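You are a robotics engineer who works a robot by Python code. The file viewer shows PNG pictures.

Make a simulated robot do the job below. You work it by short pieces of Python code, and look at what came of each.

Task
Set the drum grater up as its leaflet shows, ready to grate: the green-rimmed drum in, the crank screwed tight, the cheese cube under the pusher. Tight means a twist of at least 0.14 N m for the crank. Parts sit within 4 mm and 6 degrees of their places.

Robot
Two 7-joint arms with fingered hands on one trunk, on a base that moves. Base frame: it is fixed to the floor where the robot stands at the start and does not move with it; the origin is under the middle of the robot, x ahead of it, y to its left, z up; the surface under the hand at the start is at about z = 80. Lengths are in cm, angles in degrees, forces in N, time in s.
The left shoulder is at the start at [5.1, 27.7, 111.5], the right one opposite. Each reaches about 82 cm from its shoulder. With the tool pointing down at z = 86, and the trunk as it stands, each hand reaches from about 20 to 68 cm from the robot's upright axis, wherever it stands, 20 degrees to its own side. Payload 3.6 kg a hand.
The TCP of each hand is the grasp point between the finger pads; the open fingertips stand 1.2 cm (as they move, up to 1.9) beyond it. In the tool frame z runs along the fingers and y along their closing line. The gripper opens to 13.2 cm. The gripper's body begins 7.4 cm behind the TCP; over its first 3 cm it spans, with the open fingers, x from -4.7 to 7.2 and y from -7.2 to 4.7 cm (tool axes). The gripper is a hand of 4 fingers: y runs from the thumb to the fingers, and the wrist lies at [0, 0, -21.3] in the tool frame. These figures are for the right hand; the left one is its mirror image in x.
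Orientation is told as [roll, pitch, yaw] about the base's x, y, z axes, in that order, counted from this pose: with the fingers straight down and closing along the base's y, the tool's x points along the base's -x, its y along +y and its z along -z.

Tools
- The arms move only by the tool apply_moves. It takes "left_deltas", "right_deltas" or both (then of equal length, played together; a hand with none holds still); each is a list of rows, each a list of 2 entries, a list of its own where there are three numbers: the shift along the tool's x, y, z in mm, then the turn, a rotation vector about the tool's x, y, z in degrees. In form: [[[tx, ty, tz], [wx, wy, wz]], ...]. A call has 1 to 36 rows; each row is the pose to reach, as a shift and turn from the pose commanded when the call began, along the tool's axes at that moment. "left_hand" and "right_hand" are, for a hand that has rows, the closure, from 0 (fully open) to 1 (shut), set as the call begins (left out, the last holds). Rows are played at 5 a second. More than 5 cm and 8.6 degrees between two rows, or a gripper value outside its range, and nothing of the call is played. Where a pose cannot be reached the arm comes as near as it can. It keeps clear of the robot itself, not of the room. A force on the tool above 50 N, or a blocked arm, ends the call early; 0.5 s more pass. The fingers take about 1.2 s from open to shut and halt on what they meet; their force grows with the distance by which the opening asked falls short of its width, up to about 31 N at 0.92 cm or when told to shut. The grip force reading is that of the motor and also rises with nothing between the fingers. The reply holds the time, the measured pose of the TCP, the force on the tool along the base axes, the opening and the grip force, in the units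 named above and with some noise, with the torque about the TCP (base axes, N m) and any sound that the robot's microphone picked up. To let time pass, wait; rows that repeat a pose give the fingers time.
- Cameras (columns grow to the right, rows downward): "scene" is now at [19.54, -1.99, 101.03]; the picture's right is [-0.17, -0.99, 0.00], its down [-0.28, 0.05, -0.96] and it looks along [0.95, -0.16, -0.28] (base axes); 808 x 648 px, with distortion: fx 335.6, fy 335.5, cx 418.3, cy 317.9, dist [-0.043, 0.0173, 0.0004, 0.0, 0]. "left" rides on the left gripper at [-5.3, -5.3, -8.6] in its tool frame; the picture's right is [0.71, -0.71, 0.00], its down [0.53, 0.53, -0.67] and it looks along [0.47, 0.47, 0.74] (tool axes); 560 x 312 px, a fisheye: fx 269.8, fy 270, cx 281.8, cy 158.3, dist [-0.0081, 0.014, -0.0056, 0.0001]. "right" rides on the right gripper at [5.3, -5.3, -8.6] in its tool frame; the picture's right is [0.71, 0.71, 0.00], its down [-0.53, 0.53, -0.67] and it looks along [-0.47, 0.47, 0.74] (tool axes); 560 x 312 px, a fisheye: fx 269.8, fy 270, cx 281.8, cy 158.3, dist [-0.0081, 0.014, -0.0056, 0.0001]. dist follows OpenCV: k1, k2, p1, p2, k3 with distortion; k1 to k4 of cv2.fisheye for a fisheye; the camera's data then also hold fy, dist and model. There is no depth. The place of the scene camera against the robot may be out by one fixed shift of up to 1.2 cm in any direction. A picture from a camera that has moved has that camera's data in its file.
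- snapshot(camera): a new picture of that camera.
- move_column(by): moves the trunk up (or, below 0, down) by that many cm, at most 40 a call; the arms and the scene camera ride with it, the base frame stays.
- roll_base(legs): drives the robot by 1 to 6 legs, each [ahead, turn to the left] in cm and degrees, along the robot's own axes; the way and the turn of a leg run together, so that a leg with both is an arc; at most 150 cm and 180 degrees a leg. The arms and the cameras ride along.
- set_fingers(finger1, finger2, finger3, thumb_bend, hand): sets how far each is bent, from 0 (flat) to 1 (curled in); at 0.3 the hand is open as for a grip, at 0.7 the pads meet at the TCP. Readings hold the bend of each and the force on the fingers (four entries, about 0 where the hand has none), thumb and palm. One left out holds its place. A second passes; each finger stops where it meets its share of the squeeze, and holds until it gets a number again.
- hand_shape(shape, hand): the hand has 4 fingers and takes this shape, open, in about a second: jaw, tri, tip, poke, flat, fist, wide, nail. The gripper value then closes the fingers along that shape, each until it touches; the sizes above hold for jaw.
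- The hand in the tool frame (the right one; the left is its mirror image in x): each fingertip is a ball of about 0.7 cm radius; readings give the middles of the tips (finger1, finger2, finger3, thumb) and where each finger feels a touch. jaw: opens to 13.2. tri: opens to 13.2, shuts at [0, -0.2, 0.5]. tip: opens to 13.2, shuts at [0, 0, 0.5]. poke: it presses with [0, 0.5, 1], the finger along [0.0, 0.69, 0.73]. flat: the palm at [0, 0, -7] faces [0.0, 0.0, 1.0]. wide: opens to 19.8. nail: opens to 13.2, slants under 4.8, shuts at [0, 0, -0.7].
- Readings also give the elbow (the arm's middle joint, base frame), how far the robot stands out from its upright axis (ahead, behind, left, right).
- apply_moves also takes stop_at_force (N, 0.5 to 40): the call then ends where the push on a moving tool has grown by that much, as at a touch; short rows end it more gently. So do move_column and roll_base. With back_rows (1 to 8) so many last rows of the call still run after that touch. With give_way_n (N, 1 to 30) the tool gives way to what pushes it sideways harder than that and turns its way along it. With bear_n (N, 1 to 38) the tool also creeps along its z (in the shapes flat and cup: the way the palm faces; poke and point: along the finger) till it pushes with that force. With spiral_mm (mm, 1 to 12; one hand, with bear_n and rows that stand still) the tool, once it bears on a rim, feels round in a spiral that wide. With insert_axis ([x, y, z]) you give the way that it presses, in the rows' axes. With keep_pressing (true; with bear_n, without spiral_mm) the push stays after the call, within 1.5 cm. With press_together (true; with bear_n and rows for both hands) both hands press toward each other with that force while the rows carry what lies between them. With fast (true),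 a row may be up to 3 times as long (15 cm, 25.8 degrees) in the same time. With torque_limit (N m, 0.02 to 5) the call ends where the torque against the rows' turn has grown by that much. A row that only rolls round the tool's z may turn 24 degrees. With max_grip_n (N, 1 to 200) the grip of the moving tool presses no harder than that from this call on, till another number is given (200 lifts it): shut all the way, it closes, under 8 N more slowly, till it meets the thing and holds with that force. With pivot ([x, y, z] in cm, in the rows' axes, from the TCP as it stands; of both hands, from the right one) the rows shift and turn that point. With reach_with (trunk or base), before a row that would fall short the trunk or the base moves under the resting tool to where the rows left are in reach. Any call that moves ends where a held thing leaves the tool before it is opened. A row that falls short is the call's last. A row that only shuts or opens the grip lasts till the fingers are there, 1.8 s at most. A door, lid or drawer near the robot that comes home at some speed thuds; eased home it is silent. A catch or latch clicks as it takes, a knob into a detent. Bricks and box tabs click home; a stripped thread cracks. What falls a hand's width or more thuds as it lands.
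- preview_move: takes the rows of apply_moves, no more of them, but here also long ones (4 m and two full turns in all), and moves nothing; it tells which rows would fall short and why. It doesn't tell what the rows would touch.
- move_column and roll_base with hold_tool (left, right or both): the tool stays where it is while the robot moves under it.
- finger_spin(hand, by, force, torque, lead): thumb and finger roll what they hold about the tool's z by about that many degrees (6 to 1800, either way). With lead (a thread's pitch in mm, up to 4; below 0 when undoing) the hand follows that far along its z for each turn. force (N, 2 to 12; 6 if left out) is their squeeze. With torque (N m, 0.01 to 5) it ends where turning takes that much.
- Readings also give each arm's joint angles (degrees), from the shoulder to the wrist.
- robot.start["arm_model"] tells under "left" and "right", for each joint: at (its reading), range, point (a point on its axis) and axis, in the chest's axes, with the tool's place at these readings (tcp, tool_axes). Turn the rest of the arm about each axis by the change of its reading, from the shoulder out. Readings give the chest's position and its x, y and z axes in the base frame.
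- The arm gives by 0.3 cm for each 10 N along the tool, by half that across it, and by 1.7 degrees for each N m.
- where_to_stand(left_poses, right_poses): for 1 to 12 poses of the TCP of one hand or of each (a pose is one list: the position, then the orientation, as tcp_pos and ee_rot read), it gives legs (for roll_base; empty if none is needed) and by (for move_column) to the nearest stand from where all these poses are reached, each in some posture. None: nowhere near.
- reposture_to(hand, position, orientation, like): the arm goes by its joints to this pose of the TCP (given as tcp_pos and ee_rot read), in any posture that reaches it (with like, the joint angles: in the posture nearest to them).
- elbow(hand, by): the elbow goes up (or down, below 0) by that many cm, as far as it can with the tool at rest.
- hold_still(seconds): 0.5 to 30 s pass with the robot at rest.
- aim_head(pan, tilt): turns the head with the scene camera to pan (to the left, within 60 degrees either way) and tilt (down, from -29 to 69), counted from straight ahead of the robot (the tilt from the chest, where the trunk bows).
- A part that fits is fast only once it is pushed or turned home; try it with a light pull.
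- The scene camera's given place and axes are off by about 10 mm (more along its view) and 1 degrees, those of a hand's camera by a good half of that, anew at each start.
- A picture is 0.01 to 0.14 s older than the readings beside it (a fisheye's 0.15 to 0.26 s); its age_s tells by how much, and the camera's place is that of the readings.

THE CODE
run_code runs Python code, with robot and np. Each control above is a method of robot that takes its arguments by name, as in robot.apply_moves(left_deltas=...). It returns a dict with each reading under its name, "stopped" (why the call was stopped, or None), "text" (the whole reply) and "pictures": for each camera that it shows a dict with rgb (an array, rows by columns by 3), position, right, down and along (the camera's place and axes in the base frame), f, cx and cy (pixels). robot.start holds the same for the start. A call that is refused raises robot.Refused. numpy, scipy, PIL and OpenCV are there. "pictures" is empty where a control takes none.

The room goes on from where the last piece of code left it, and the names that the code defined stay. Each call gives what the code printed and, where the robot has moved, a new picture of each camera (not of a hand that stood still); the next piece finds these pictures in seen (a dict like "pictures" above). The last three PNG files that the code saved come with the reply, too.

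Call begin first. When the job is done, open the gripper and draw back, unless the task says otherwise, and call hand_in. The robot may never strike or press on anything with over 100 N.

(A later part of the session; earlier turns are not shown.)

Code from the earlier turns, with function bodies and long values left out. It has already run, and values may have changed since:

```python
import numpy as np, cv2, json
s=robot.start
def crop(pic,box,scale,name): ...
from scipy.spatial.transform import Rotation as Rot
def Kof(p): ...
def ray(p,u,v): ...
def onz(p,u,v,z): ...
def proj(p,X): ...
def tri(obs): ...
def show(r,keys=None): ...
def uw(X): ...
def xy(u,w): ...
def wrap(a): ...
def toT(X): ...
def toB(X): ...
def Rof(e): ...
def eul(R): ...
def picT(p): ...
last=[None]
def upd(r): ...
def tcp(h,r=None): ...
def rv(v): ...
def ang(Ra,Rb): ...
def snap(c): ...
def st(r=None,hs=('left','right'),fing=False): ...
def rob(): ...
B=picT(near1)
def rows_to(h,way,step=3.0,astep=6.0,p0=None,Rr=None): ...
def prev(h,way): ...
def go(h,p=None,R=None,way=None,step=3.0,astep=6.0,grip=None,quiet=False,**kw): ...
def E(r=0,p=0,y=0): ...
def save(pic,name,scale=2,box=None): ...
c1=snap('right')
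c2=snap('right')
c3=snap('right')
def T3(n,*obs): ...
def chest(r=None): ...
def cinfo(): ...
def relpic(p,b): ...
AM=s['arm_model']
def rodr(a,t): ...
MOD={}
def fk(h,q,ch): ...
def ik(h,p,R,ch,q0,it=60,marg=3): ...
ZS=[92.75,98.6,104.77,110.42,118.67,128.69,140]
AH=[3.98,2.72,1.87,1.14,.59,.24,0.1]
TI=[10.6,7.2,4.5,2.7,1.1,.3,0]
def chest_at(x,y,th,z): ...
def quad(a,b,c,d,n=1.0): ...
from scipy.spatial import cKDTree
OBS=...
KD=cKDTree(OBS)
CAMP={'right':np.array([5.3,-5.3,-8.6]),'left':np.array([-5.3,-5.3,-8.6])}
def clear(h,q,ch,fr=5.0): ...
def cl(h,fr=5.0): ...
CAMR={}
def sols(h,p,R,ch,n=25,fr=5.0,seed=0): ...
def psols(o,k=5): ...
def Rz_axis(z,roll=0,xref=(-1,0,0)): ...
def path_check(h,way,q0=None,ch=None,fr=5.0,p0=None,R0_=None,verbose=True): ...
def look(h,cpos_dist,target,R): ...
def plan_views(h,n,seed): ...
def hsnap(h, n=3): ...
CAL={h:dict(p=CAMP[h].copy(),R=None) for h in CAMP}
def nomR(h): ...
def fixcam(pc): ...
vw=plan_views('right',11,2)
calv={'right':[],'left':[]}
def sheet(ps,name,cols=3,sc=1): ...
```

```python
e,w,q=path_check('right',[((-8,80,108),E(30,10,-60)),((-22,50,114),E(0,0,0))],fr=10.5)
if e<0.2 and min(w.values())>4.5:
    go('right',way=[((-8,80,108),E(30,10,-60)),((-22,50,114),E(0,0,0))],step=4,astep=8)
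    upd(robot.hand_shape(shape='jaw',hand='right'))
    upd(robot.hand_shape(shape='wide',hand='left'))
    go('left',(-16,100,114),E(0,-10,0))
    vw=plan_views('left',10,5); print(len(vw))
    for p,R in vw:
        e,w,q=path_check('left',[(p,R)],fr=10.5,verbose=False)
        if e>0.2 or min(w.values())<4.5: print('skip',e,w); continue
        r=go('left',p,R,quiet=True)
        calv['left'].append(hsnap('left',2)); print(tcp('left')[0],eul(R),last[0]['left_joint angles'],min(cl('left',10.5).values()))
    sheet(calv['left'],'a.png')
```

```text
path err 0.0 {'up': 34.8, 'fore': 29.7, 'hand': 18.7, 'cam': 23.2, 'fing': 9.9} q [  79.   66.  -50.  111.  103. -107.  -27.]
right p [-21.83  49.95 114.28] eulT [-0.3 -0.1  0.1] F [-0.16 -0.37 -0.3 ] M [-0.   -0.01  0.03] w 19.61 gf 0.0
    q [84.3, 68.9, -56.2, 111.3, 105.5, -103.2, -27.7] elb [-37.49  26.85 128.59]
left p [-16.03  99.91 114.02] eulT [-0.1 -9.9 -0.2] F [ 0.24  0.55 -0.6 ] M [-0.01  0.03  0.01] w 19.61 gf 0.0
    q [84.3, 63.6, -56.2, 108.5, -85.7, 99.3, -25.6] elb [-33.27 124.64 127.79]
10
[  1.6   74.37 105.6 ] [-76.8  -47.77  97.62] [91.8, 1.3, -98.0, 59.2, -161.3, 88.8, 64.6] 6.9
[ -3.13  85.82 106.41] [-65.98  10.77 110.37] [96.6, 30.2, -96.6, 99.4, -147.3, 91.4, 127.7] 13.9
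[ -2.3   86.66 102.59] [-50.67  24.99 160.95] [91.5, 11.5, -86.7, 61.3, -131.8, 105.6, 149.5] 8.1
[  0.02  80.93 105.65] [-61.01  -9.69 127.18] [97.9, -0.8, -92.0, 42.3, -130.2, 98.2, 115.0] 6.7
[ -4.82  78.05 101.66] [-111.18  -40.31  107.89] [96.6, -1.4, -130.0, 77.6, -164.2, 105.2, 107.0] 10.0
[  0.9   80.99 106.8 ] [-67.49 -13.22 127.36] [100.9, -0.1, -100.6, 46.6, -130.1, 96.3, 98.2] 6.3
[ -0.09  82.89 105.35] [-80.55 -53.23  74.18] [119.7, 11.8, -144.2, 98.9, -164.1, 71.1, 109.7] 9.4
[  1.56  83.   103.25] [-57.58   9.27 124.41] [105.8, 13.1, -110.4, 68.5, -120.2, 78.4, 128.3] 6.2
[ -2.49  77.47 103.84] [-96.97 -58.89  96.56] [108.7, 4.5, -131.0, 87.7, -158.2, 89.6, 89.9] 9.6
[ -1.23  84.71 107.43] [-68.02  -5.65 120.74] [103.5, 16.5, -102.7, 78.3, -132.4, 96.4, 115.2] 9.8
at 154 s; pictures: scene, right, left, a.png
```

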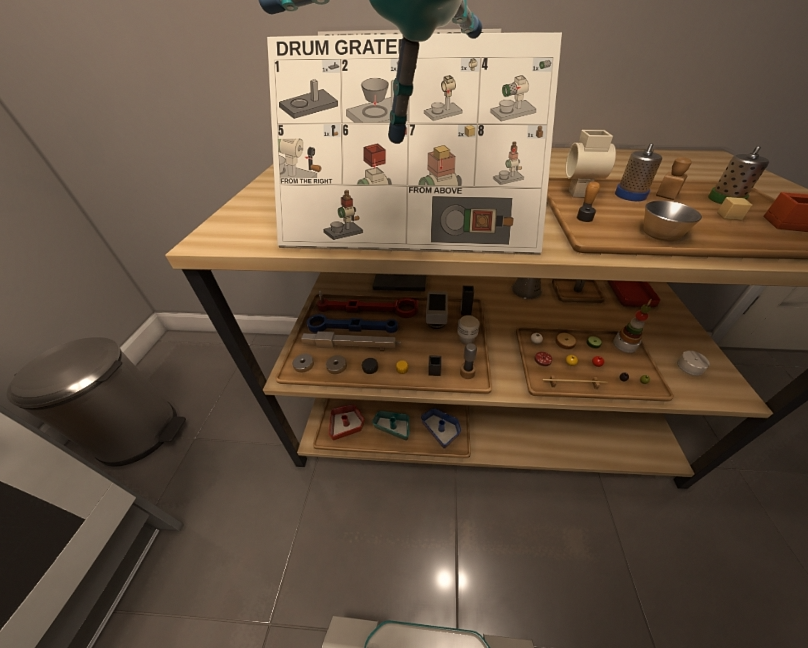

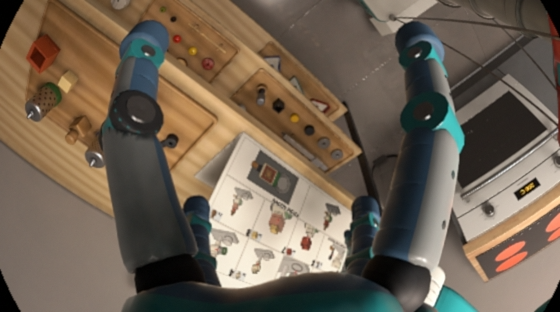

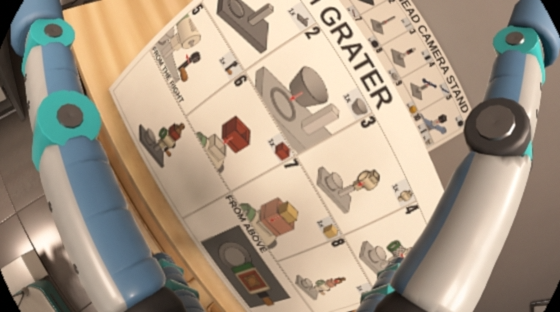

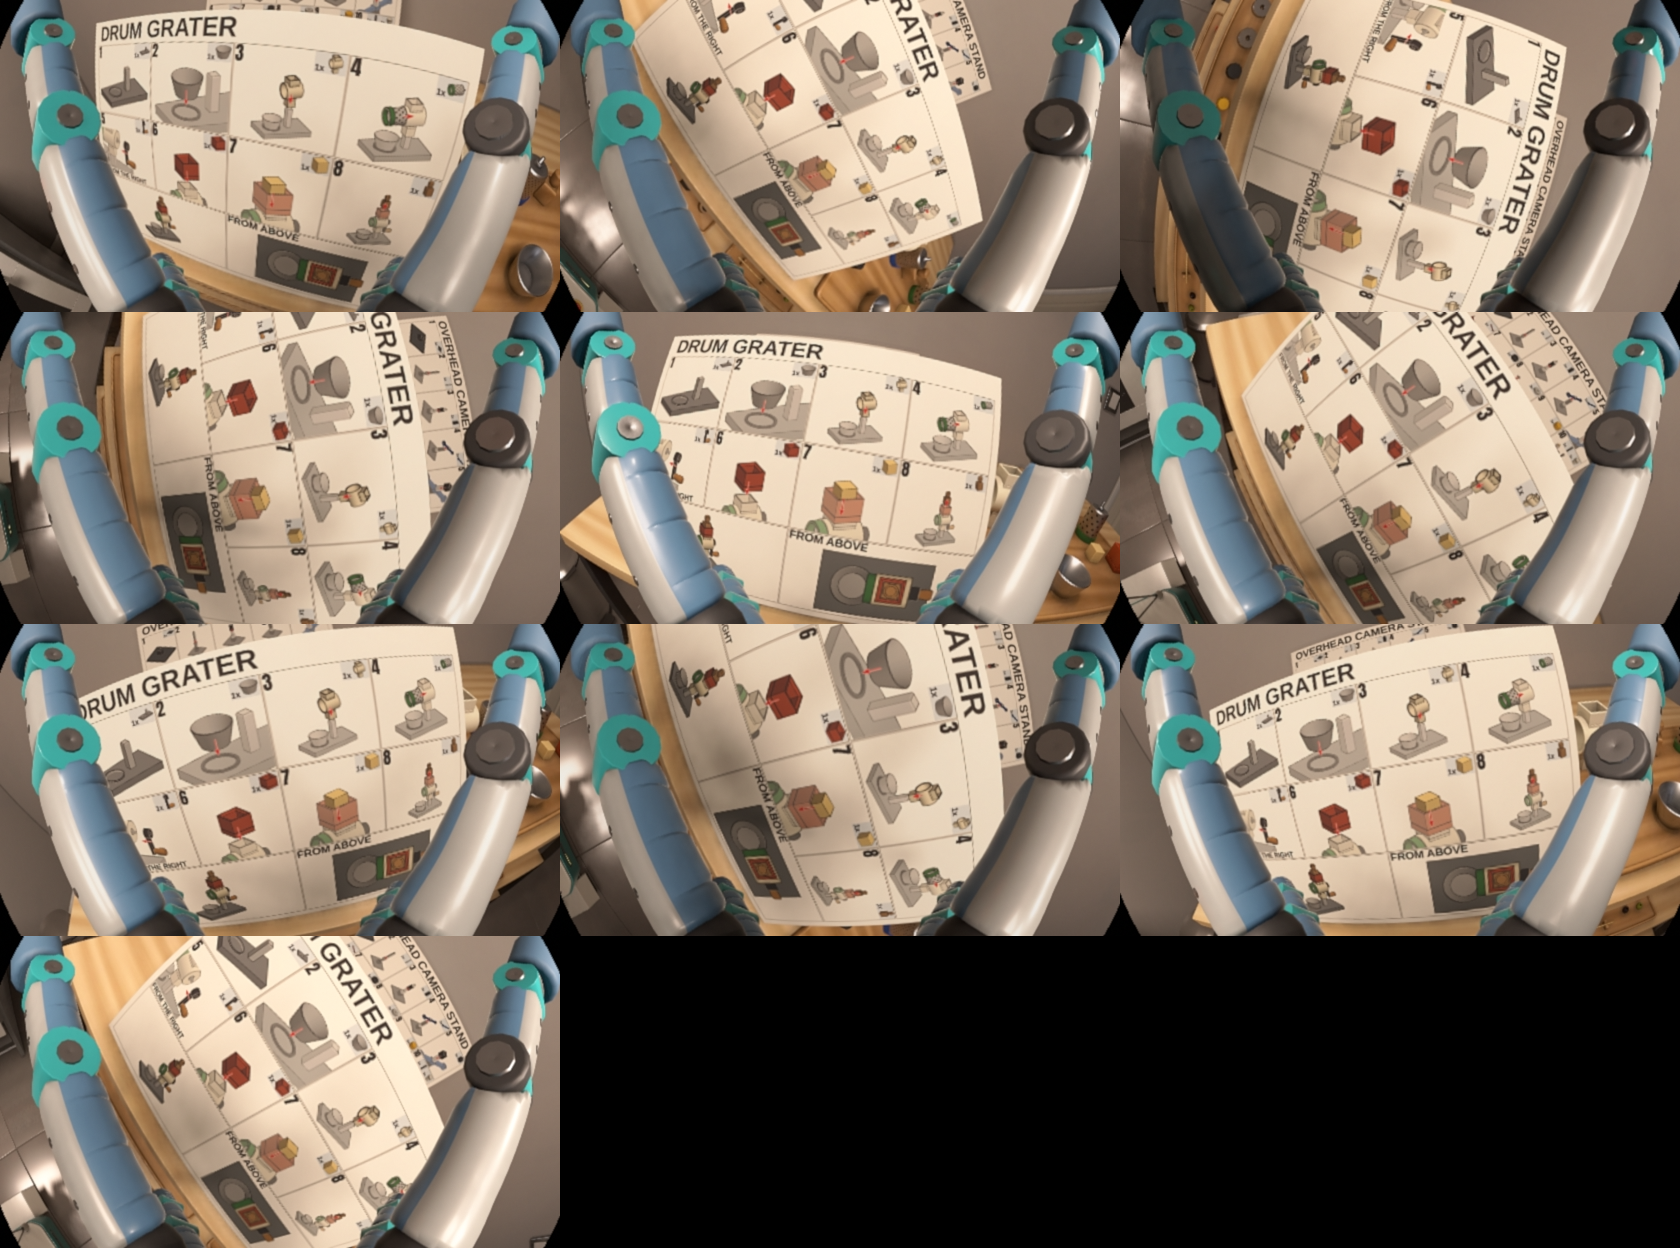

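```python
e,w,q=path_check('left',[((-10,90,112),E(-40,0,80)),((-20,103,114),E(0,0,0))],fr=10.5)
if e<0.5 and min(w.values())>4.5:
    go('left',way=[((-10,90,112),E(-40,0,80)),((-20,103,114),E(0,0,0))],step=4,astep=8)
    upd(robot.hand_shape(shape='jaw',hand='left'))
PO=np.array([16.7,104.,106.]); PU=np.array([0,-1.,0]); PV=np.array([-14.7,0,-26.]); PV/=np.linalg.norm(PV); SC=12
def rect(pc,po=PO,pu=PU,pv=PV,sc=SC,size=(43,31)):
    gx,gy=np.meshgrid(np.arange(int(size[0]*sc))/sc,np.arange(int(size[1]*sc))/sc)
    X=po+gx.reshape(-1,1)*pu+gy.reshape(-1,1)*pv
    m=proj(pc,X).reshape(gx.shape+(2,)).astype(np.float32)
    return cv2.remap(pc['rgb'],m[...,0],m[...,1],cv2.INTER_CUBIC),m
ref,_=rect(B); refg=cv2.cvtColor(ref,cv2.COLOR_RGB2GRAY)
mask=np.zeros_like(refg); mask[25:-30,30:-30]=255
kp=cv2.goodFeaturesToTrack(cv2.GaussianBlur(refg,(0,0),2),110,0.02,16,mask=mask,blockSize=9).reshape(-1,2).astype(int)
views=calv['right']+calv['left']
def match(views,ref,kp,srch=22,hw=15,thr=0.85):
    obs=[]; refb=cv2.GaussianBlur(ref,(0,0),1.0)
    for vi,pc in enumerate(views):
        im,m=rect(pc); pad=cv2.copyMakeBorder(im,60,60,60,60,cv2.BORDER_CONSTANT)
        for ki,(x,y) in enumerate(kp):
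            t=cv2.cvtColor(refb[y-hw:y+hw+1,x-hw:x+hw+1],cv2.COLOR_RGB2GRAY); w=cv2.cvtColor(pad[60+y-hw-srch:60+y+hw+srch+1,60+x-hw-srch:60+x+hw+srch+1],cv2.COLOR_RGB2GRAY)
            c=cv2.matchTemplate(w,t,cv2.TM_CCOEFF_NORMED); _,mx,_,(a,b)=cv2.minMaxLoc(c)
            if mx<thr or not(0<a<2*srch and 0<b<2*srch): continue
            da=.5*(c[b,a-1]-c[b,a+1])/(c[b,a-1]-2*mx+c[b,a+1]); db=.5*(c[b-1,a]-c[b+1,a])/(c[b-1,a]-2*mx+c[b+1,a])
            X=PO+(x+a+da-srch)/SC*PU+(y+b+db-srch)/SC*PV; uv=proj(pc,X)[0]
            if 12<uv[0]<548 and 12<uv[1]<300: obs.append((vi,ki,*uv))
    return np.array(obs)
obs=match(views,ref,kp); print(len(obs),np.bincount(obs[:,0].astype(int)))
from scipy.sparse import lil_matrix
def solve(obs,views,pose_sig=None):
    vi=obs[:,0].astype(int); ki=obs[:,1].astype(int); nk=len(kp); nv=len(views)
    X0=PO+kp[:,:1]/SC*PU+kp[:,1:]/SC*PV
    def res(x,full=False):
        X=X0+x[12:12+3*nk].reshape(-1,3); out=np.zeros((len(obs),2)); dv=x[12+3*nk:].reshape(-1,6)
        for i,pc in enumerate(views):
            j=0 if pc['h']=='right' else 6; sel=vi==i
            tR=pc['tR']@rv(dv[i,3:]); tp=pc['tp']+dv[i,:3]
            M=tR@nomR(pc['h'])@rv(x[j+3:j+6]); q=dict(pc,position=tp+tR@(CAMP[pc['h']]+x[j:j+3]),right=M[:,0],down=M[:,1],along=M[:,2])
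            out[sel]=proj(q,X[ki[sel]])-obs[sel,2:]
        if full: return out,X,dv
        return np.r_[out.ravel()/0.3,x[:12]/1.0,x[12:12+3*nk]/3,(dv/np.array(pose_sig)).ravel()]
    n=12+3*nk+6*nv; S=lil_matrix((2*len(obs)+n,n))
    for r_,(a,b) in enumerate(zip(vi,ki)):
        S[2*r_:2*r_+2,:12]=1; S[2*r_:2*r_+2,12+3*b:15+3*b]=1; S[2*r_:2*r_+2,12+3*nk+6*a:18+3*nk+6*a]=1
    for i in range(n): S[2*len(obs)+i,i]=1
    from scipy.optimize._numdiff import approx_derivative,group_columns
    S=S.tocsr(); g=group_columns(S); x=np.zeros(n)
    for it in range(12):
        r_=res(x); J=approx_derivative(res,x,sparsity=(S,g),method='2-point',abs_step=1e-4).toarray(); w=np.ones(len(r_))
        if it>1: w[:2*len(obs)]=1/np.sqrt(1+(r_[:2*len(obs)]/2)**2)
        J*=w[:,None]; H=J.T@J; x=x-np.linalg.solve(H,J.T@(r_*w))
    o,X,dv=res(x,True); print('median px',np.median(np.abs(o)),'R',x[:6],'L',x[6:12],'sd',np.sqrt(np.diag(np.linalg.inv(H)))[:12]); print('pose rms',np.sqrt((dv**2).mean(0)))
    return x,X,dv
x,X,dv=solve(obs,views,[.05]*3+[.08]*3)
save(ref,'a.png',2)
```

```text
path err 0.0 {'up': 39.9, 'fore': 32.1, 'hand': 21.3, 'cam': 25.6, 'fing': 12.0} q [108.  74. -89. 110. -66.  87. -33.]
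left p [-19.96 102.95 114.1 ] eulT [-0.5  0.1  0.1] F [-0.44 -0.24  0.5 ] M [0.02 0.01 0.01] w 19.61 gf 0.1
    q [106.2, 74.3, -85.8, 109.6, -66.0, 88.6, -33.1] elb [-37.81 125.96 135.06]
1646 [ 82 103  64  90  70  59  77  76  50  79  89  90  78  87  94  84 100  78 100  96]
median px 0.060089533872229595 R [ 0.33 -0.41 -0.75 -0.78  0.53 -0.08] L [ 0.04 -0.05  0.31 -0.12 -0.1  -0.99] sd [0.06 0.06 0.09 0.04 0.04 0.08 0.05 0.06 0.08 0.04 0.04 0.08]
pose rms [0.05 0.05 0.05 0.06 0.06 0.06]
at 159 s; pictures: scene, left, a.png
```

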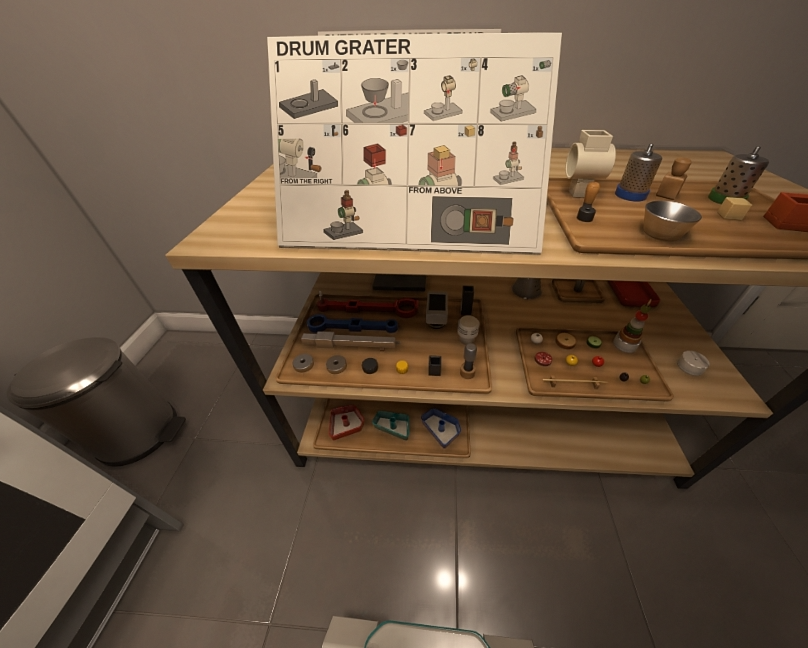

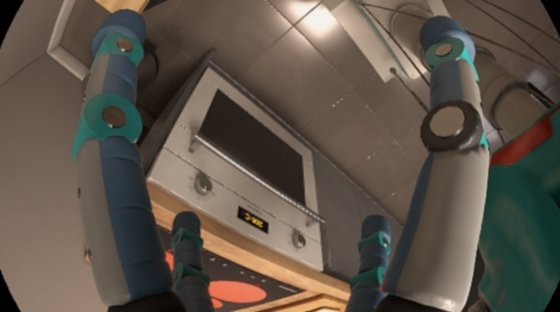

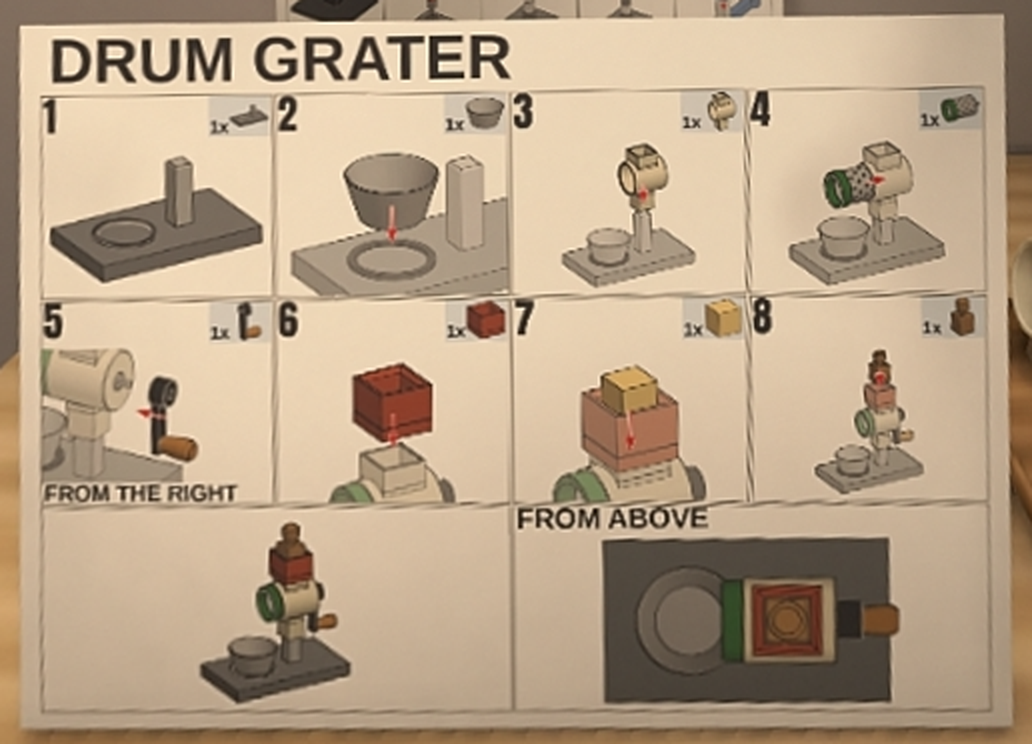

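```python
CAL['right']=dict(p=CAMP['right']+x[:3],R=nomR('right')@rv(x[3:6]))
CAL['left']=dict(p=CAMP['left']+x[6:9],R=nomR('left')@rv(x[9:12]))
LX=X.copy()
def leg(a,t,**kw):
    r=upd(robot.roll_base(legs=[[float(a),float(t)]],**kw))
    if r['stopped']: print('STOPPED',r['stopped']); raise RuntimeError('drive stopped')
    return rob()
def drive_to(x,y,th,xq=-50):
    L=max(10,(x-xq)/max(0.3,np.cos(np.radians(th)))); f=np.array([np.cos(np.radians(th)),np.sin(np.radians(th))])
    Q=np.array([x,y])-L*f; b=rob()
    if b[0]>-45:
        b=leg(-min(40,(b[0]+48)/max(0.3,np.cos(np.radians(b[2])))),0); print(b)
    for k in range(2):
        d=Q-b[:2]; lat=abs(f[0]*d[1]-f[1]*d[0])
        if lat<2.5: break
        a=np.degrees(np.arctan2(d[1],d[0])); sg=1
        if abs(wrap(a-b[2]))+abs(wrap(a-th))>abs(wrap(a+180-b[2]))+abs(wrap(a+180-th)): a+=180; sg=-1
        b=leg(0,wrap(a-b[2])); d=Q-b[:2]; g=np.array([np.cos(np.radians(b[2])),np.sin(np.radians(b[2]))])
        b=leg(d@g,0); print(b)
        b=leg(0,wrap(th-b[2])); print(b)
    if abs(wrap(th-b[2]))>1.5: b=leg(0,wrap(th-b[2]))
    g=np.array([np.cos(np.radians(b[2])),np.sin(np.radians(b[2]))])
    dist=(x-b[0])/g[0] if abs(th)<60 else (np.array([x,y])-b[:2])@g
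    if dist>14: b=leg(dist-7,0); dist=(x-b[0])/g[0] if abs(th)<60 else (np.array([x,y])-b[:2])@g
    b=leg(dist,0); print('at',b); return b
upd(robot.move_column(by=4)); st()
drive_to(-37,77,45); st()
upd(robot.aim_head(pan=-60,tilt=35))
```

```text
left p [-19.99 102.89 118.08] eulT [-0.5  0.1  0.3] F [ 0.43 -0.52 -0.3 ] M [-0.01 -0.02  0.02] w 13.21 gf 0.1
    q [85.4, 69.3, -57.5, 108.6, -73.8, 102.7, -27.8] elb [-35.88 126.26 132.55]
right p [-21.9   49.93 118.15] eulT [-0.2  0.  -0.1] F [ 0.38 -0.61  0.9 ] M [-0.02  0.01  0.03] w 13.13 gf 0.1
    q [76.6, 63.5, -43.2, 110.2, 102.1, -112.3, -25.4] elb [-36.11  27.23 128.15]
[-47.87  66.3  -46.7 ]
[-42.44  61.05  44.2 ]
[-48.54  68.93 -20.5 ]
[-44.98  65.    44.5 ]
at [-37.46  73.15  44.5 ]
left p [-26.88 121.45 118.05] eulT [-0.4  0.  45.9] F [ 0.31 -0.03 -0.2 ] M [ 0.01 -0.01 -0.02] w 13.21 gf 0.0
    q [85.3, 69.6, -57.5, 108.8, -73.8, 102.8, -28.0] elb [-54.38 126.49 131.89]
right p [  9.67  83.07 118.28] eulT [-0.4 -0.2 45.5] F [1.12 0.05 1.  ] M [ 0.01 -0.01  0.01] w 13.13 gf 0.0
    q [76.6, 63.4, -43.3, 110.4, 102.0, -112.2, -25.2] elb [ 16.46  57.44 128.25]
at 183 s; pictures: scene, right, left
```

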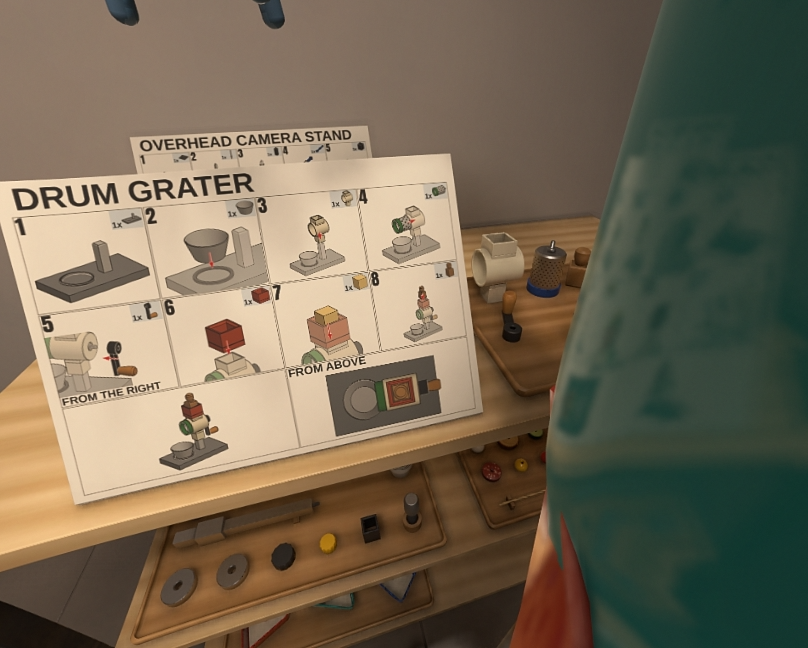

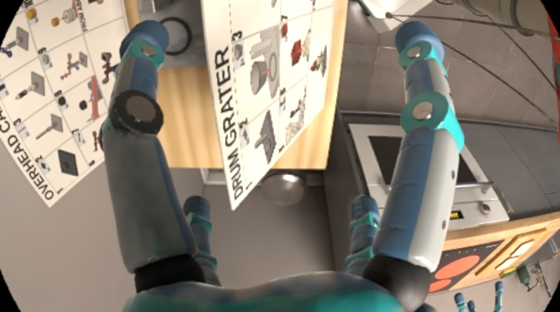

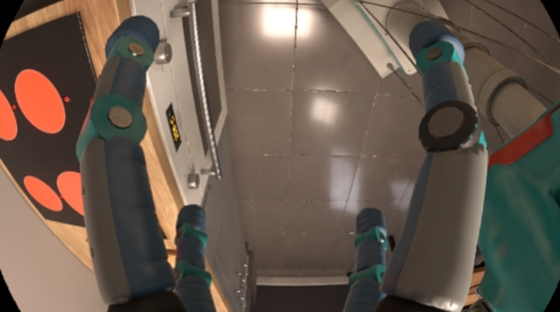

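```python
cinfo()
ch=chest()
for yaw in(0,45,90): psols(sols('right',(29.3,87,86),E(0,0,yaw),ch,fr=6),2)
upd(robot.hand_shape(shape='wide',hand='right'))
bv=[]
for R,d in [(E(0,25,0),27),(E(-15,0,45),26),(E(0,0,45),26),(E(10,10,20),25)]:
    p=look('right',d,(29.4,83,84),R); print(p); e,w,q=path_check('right',[(p+[0,0,12],R),(p,R)],fr=10.5)
```

```text
chest ahead 0.36 z 123.77 tilt 0.5 [-51.5, 16.1] [49.6, 25.0, 56.6, 56.2] tcpz 117.95 118.04
21 solutions
   [  81   42 -119   50  125  -54  -33] {'up': 10.5, 'fore': 4.9, 'hand': 7.9, 'cam': 7.2, 'fing': 4.5} elb [ 14.  68. 123.]
   [  75   44 -103   50  111  -60  -29] {'up': 8.6, 'fore': 4.5, 'hand': 7.9, 'cam': 7.2, 'fing': 4.5} elb [ 14.  66. 121.]
23 solutions
   [  77   44 -109   50  116  -58  -75] {'up': 9.3, 'fore': 4.7, 'hand': 7.9, 'cam': 12.1, 'fing': 4.5} elb [ 14.  67. 122.]
   [  76   44 -105   50  112  -59  -75] {'up': 8.7, 'fore': 4.6, 'hand': 7.9, 'cam': 12.1, 'fing': 4.5} elb [ 14.  66. 121.]
24 solutions
   [  80   43 -116   50  122  -55 -122] {'up': 10.2, 'fore': 4.8, 'hand': 7.9, 'cam': 8.1, 'fing': 4.5} elb [ 14.  68. 122.]
   [  79   43 -113   50  120  -56 -121] {'up': 9.9, 'fore': 4.8, 'hand': 7.9, 'cam': 8.1, 'fing': 4.5} elb [ 14.  67. 122.]
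[27.47 75.57 97.57]
path err 0.01 {'up': 8.2, 'fore': 8.4, 'hand': 9.9, 'cam': 7.2, 'fing': 0.7} q [  57.   60.  -51.   57.   99. -103.  -38.]
[27.23 75.25 96.17]
path err 0.0 {'up': 11.1, 'fore': 7.5, 'hand': 3.8, 'cam': 6.2, 'fing': 0.4} q [ 54.  67. -57.  93.  69. -93. -54.]
[29.36 73.12 94.74]
path err 0.0 {'up': 12.7, 'fore': 7.9, 'hand': 8.0, 'cam': 10.2, 'fing': 1.9} q [ 46.  70. -49.  84.  81. -85. -69.]
[27.55 73.68 93.72]
path err 0.0 {'up': 11.5, 'fore': 7.3, 'hand': 8.1, 'cam': 6.4, 'fing': 0.5} q [ 45.  68. -46.  76.  93. -86. -52.]
at 184 s; pictures: scene, right
```

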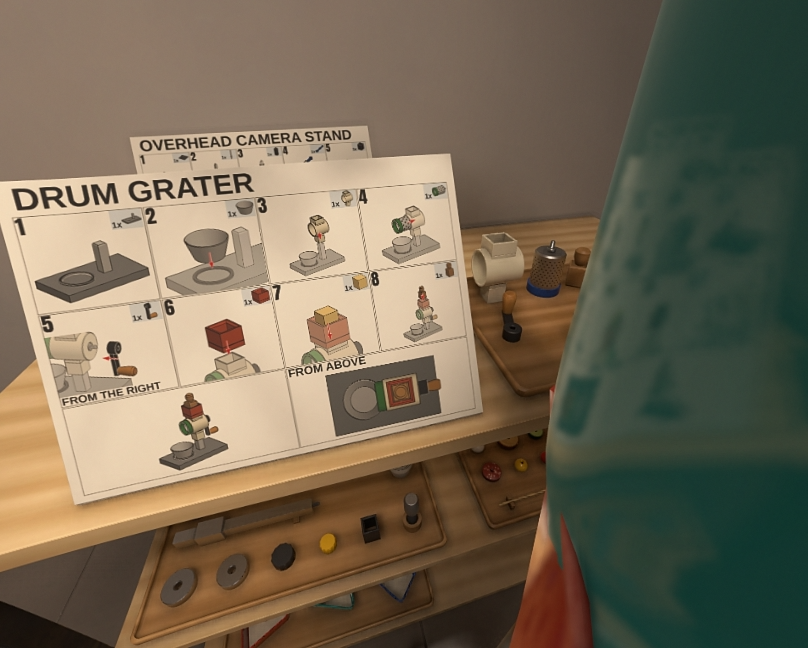

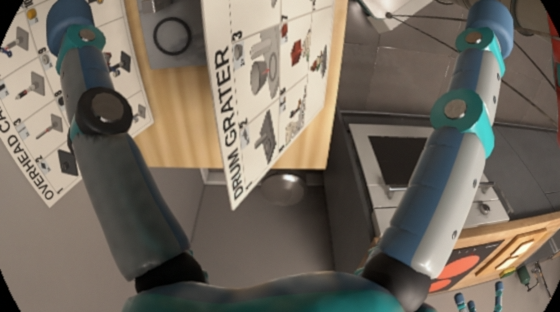

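```python
upd(robot.hand_shape(shape='jaw',hand='right'))
Am=np.c_[kp/SC,np.ones(len(kp))]; co=np.linalg.lstsq(Am,LX,rcond=None)[0]
cor=np.array([[20,16,24],[1005,16,24],[1020,728,24],[22,726,24]])/24@co; print(cor)
for c_ in (c1,c2,c3):
    c_['h']='right'; Mc=np.array([c_['right'],c_['down'],c_['along']]).T
    if 'tp' not in c_:
        c_['tR']=Mc@nomR('right').T; c_['tp']=c_['position']-c_['tR']@CAMP['right']
    fixcam(c_)
T3('b1',(c1,752,45),(c3,810,225));T3('b2',(c1,632,162),(c2,503,92),(c3,664,275));T3('b3',(c1,823,327),(c2,724,270),(c3,767,443));T3('b4',(c1,936,242),(c2,845,175),(c3,885,412))
T3('ring',(c1,829,240),(c2,721,170),(c3,806,385));T3('post',(c1,774,224),(c2,626,146),(c3,774,392));T3('L2a',(c1,520,128),(c2,397,62),(c3,572,208));T3('L2b',(c1,878,420),(c2,802,380),(c3,778,516))
def safe_go(h,way,fr=7.5,minc=2.0,**kw):
    e,w,q=path_check(h,way,fr=fr,verbose=False)
    if e>0.3 or min(w.values())<minc: raise RuntimeError(f'unsafe {e:.2f} {w}')
    r=go(h,way=way,**kw)
    if r['stopped']: raise RuntimeError(r['stopped'])
    return r
bv=[]
safe_go('right',[((30,76,118),E(0,0,45))])
for R,d in [(E(0,0,45),28),(E(-18,0,45),26),(E(0,15,10),27),(E(-10,-10,70),27)]:
    p=look('right',d,(29.4,83,84),R)
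    try:
        safe_go('right',[(p,R)],minc=2.5); bv.append(hsnap('right',2)); print(cl('right',7.5))
    except RuntimeError as ex: print(ex)
sheet(bv,'a.png',2,1.5)
```

```text
[[ 16.02 103.74 106.74]
 [ 15.88  61.88 106.43]
 [  0.74  61.46  80.3 ]
 [  0.93 103.87  80.68]]
b1 [23.41 72.94 82.22] [0.06, 0.06]
b2 [35.1  73.27 81.99] [0.03, 0.23, 0.2]
b3 [34.5  93.36 82.73] [0.07, 0.18, 0.19]
b4 [23.14 93.11 82.75] [0.08, 0.15, 0.11]
ring [28.92 87.29 82.89] [0.2, 0.2, 0.38]
post [29.15 80.36 89.74] [0.08, 0.13, 0.13]
L2a [38.99 65.84 80.76] [0.05, 0.14, 0.09]
L2b [ 37.98 106.58  81.66] [0.19, 0.21, 0.06]
right p [ 29.97  75.61 118.13] eulT [-0.1  0.  45.1] F [-0.19  0.31 -0.3 ] M [0.   0.   0.03] w 13.19 gf 0.0
    q [81.1, 75.6, -59.0, 76.2, 96.4, -105.8, -70.4] elb [ 15.39  51.78 131.51]
right p [29.47 72.09 96.09] eulT [-0.1  0.  45.1] F [-0.46  0.2  -0.3 ] M [-0.02  0.01  0.  ] w 13.19 gf 0.0
    q [55.7, 76.9, -64.5, 86.3, 89.6, -77.2, -69.4] elb [ 15.1   47.66 123.79]
{'up': 16.6, 'fore': 10.9, 'hand': 8.0, 'cam': 10.2, 'fing': 7.3}
right p [26.77 75.77 96.4 ] eulT [-17.6   0.   44.9] F [1.66 0.03 0.6 ] M [-0.02 -0.02 -0.01] w 13.19 gf 0.1
    q [62.8, 68.6, -70.7, 94.7, 72.5, -88.7, -49.6] elb [ 16.02  52.55 123.34]
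{'up': 13.3, 'fore': 7.2, 'hand': 3.0, 'cam': 5.5, 'fing': 3.8}
right p [26.21 74.85 97.16] eulT [ 0.1 14.8  9.9] F [ 0.15 -0.4   0.4 ] M [-0.01  0.    0.01] w 13.19 gf 0.1
    q [57.9, 68.3, -60.8, 75.1, 98.3, -91.2, -38.1] elb [ 15.62  51.4  121.98]
{'up': 12.6, 'fore': 10.5, 'hand': 7.2, 'cam': 5.0, 'fing': 3.1}
right p [31.08 72.15 95.17] eulT [-10.2  -9.8  70.1] F [0.67 0.03 0.7 ] M [0.02 0.02 0.02] w 13.19 gf 0.0
    q [49.1, 80.4, -61.7, 95.3, 75.9, -65.0, -85.0] elb [ 14.25  45.11 123.71]
{'up': 18.2, 'fore': 8.6, 'hand': 6.9, 'cam': 13.2, 'fing': 7.5}
at 200 s; pictures: scene, right, a.png
```

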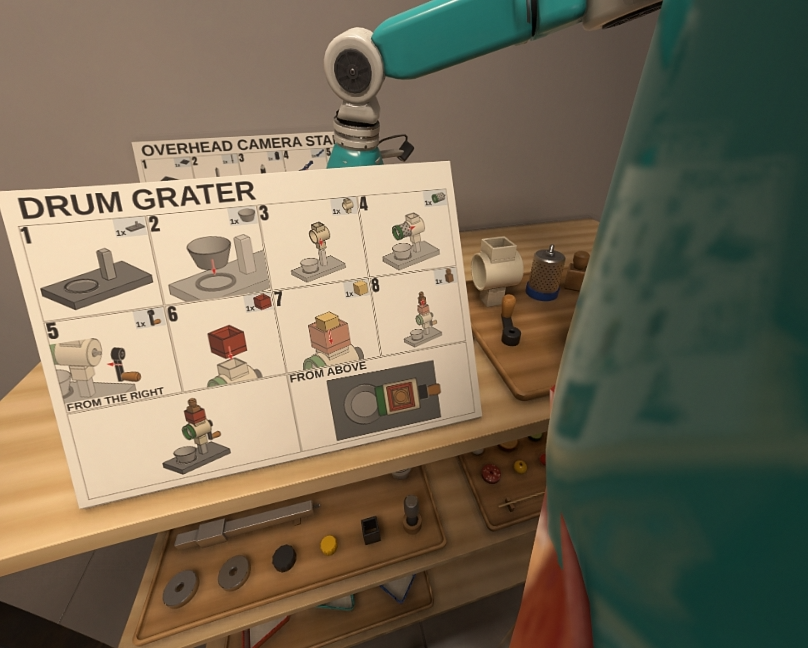

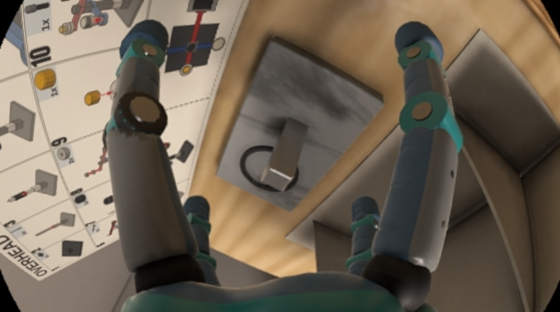

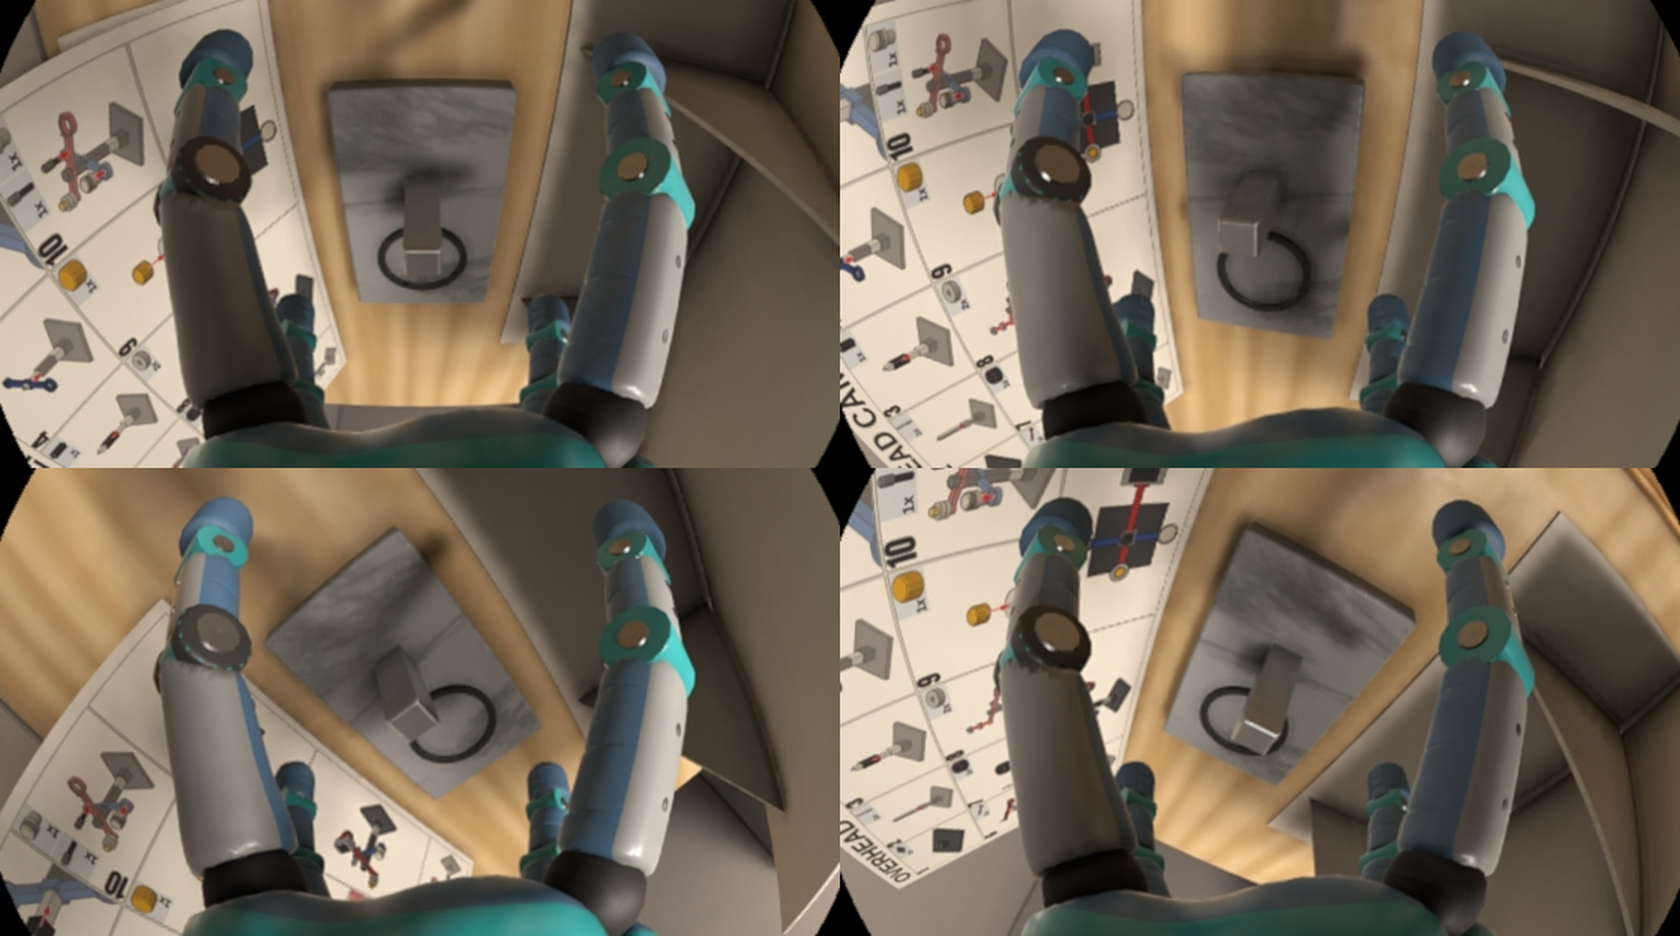

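```python
def TS(n,vs,pts,sc=1.5,cols=2,W_=560,H_=312):
    ob=[]
    for (u,v) in pts:
        u=(u+.5)/sc-.5;v=(v+.5)/sc-.5; i=int(v//H_)*cols+int(u//W_); ob.append((vs[i],u%W_,v%H_))
    X,e=tri(ob); print(n,X,e); return X
b1=TS('b1',bv,[(516,90),(1363,78),(396,528),(1415,619)])
b2=TS('b2',bv,[(329,88),(1183,73),(265,641),(1248,530)])
b3=TS('b3',bv,[(360,302),(1198,317),(437,799),(1164,731)])
b4=TS('b4',bv,[(485,303),(1333,338),(543,724),(1275,785)])
pt=TS('post',bv,[(423,262),(1238,237),(412,721),(1259,735)])
rg_=TS('ring',bv,[(422,258),(1264,270),(452,722),(1243,720)])
def circ(c,r,ax=(0,0,1),n=40):
    ax=np.array(ax,float);ax/=np.linalg.norm(ax);a=np.cross(ax,[1,0,0] if abs(ax[0])<.9 else [0,1,0]);a/=np.linalg.norm(a);b=np.cross(ax,a)
    t=np.linspace(0,2*np.pi,n+1)[:,None]; return np.array(c)+r*(np.cos(t)*a+np.sin(t)*b)
def seg(a,b,n=8): return np.array(a)+(np.array(b,float)-np.array(a))*np.linspace(0,1,n)[:,None]
def sq(c,a,b=None,yaw=0,R=None):
    b=b or a; R=rv([0,0,yaw]) if R is None else R; k=[np.array(c)+R@np.array([i*a/2,j*b/2,0]) for i,j in((1,1),(-1,1),(-1,-1),(1,-1),(1,1))]
    return np.vstack([seg(k[i],k[i+1]) for i in range(4)])
def box(c,a,b,z0,z1,yaw=0):
    lo=sq((c[0],c[1],z0),a,b,yaw);hi=sq((c[0],c[1],z1),a,b,yaw); return [lo,hi]+[seg(lo[8*i],hi[8*i]) for i in range(4)]
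def zoom(pc,center,half=50,sc=6,curves=(),gain=1.0,ticks=True):
    c=proj(pc,center)[0] if len(center)==3 else np.array(center,float)
    x0=int(round(c[0]))-half;y0=int(round(c[1]))-half
    M=np.array([[sc,0,(-x0+.5)*sc-.5],[0,sc,(-y0+.5)*sc-.5]],float)
    im=cv2.warpAffine(pc['rgb'],M,(int(2*half*sc),int(2*half*sc)),flags=cv2.INTER_CUBIC)
    if gain!=1: im=(255*(im/255.)**(1/gain)).astype(np.uint8)
    cols=[(0,255,0),(255,0,255),(0,255,255),(255,255,0),(255,60,60)]
    for i,cv in enumerate(curves):
        for cv_ in (cv if isinstance(cv,list) else [cv]):
            uv=proj(pc,cv_)*sc+M[:,2]
            if len(uv)==1: cv2.drawMarker(im,tuple(int(a) for a in uv[0]),cols[i%5],cv2.MARKER_CROSS,12,1)
            else: cv2.polylines(im,[(uv*16).astype(np.int32)],False,cols[i%5],1,cv2.LINE_AA,4)
    return im,M
ZM={}
def zs(vs,center,half=50,sc=6,curves=(),name='a.png',cols=2,gain=1.0):
    o=[zoom(v,center(v) if callable(center) else center,half,sc,curves(v) if callable(curves) else curves,gain) for v in vs]
    ZM[name]=(vs,[m for _,m in o],int(2*half*sc),cols); sheet([a for a,_ in o],name,min(cols,len(vs)))
def px(u,v,name='a.png'):
    vs,Ms,n,cols=ZM[name]; i=int(v//n)*cols+int(u//n); M=Ms[i]
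    return vs[i],(u%n-M[0,2])/M[0,0],(v%n-M[1,2])/M[1,1]
def TZ(n,pts,name='a.png'):
    X,e=tri([px(u,v,name) for u,v in pts]); print(n,X,e); return X
zs(bv,(29.2,82,87),55,6,gain=1.4)
```

```text
b1 [23.57 73.1  81.9 ] [0.15, 0.18, 0.17, 0.12]
b2 [35.13 73.36 81.72] [0.12, 0.15, 0.16, 0.08]
b3 [34.96 94.06 81.95] [0.13, 0.17, 0.21, 0.09]
b4 [23.14 94.29 81.64] [0.16, 0.08, 0.21, 0.1]
post [29.21 80.48 89.57] [0.11, 0.13, 0.06, 0.24]
ring [29.21 87.96 81.89] [0.12, 0.15, 0.23, 0.02]
at 200 s; pictures: a.png
```

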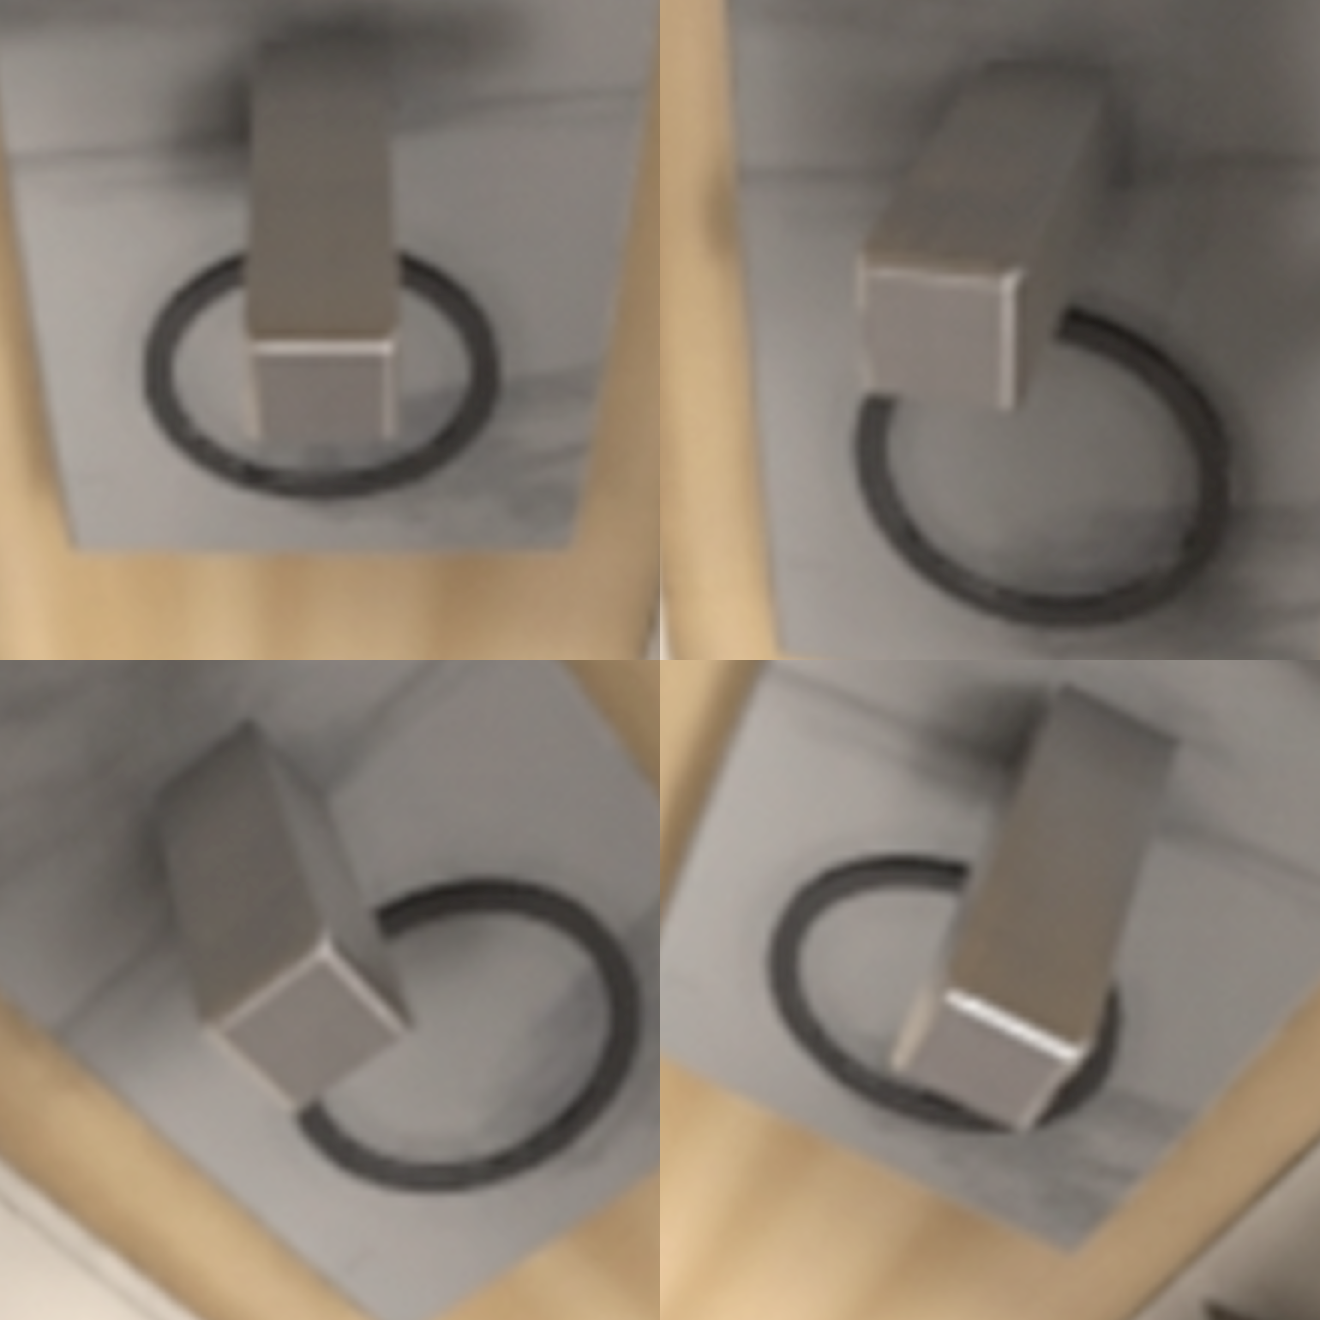

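```python
k1=TZ('c1',[(390,345),(1012,280),(326,950),(1076,1052)])
k2=TZ('c2',[(254,345),(864,268),(214,1032),(950,995)])
k3=TZ('c3',[(256,438),(870,390),(298,1110),(900,1066)])
k4=TZ('c4',[(388,438),(1008,405),(403,1035),(1024,1126)])
print(np.mean([k1,k2,k3,k4],0))
S2=lambda pc,u,v:(pc,u/2.5,v/2.5)
print(tri([S2(c1,774,224),S2(c2,626,146),S2(c3,774,392),px(322,391),px(938,336),px(310,1032),px(988,1060)]))
print(tri([S2(c1,829,240),S2(c2,721,170),S2(c3,806,385),px(322,370),px(1042,466),px(463,1036),px(945,992)]))
POST=np.array([29.22,80.5,89.6]); RING=np.array([29.1,87.8,82.1])
zs(bv,(29.2,82,87),55,6,curves=[box(POST,2.2,2.2,81.9,89.6,0.5),[circ(RING,3.45),circ(RING,2.95)]],gain=1.4)
```

```text
c1 [28.34 79.75 89.48] [0.08, 0.07, 0.09, 0.09]
c2 [30.24 79.73 89.58] [0.06, 0.1, 0.07, 0.08]
c3 [30.25 81.69 89.46] [0.07, 0.09, 0.09, 0.08]
c4 [28.31 81.53 89.61] [0.07, 0.08, 0.09, 0.11]
[29.28 80.67 89.53]
(array([29.23, 80.48, 89.66]), [0.15, 0.08, 0.18, 0.12, 0.12, 0.13, 0.04])
(array([29.15, 87.63, 82.29]), [0.13, 0.19, 0.49, 0.13, 0.14, 0.15, 0.11])
at 200 s; pictures: a.png
```

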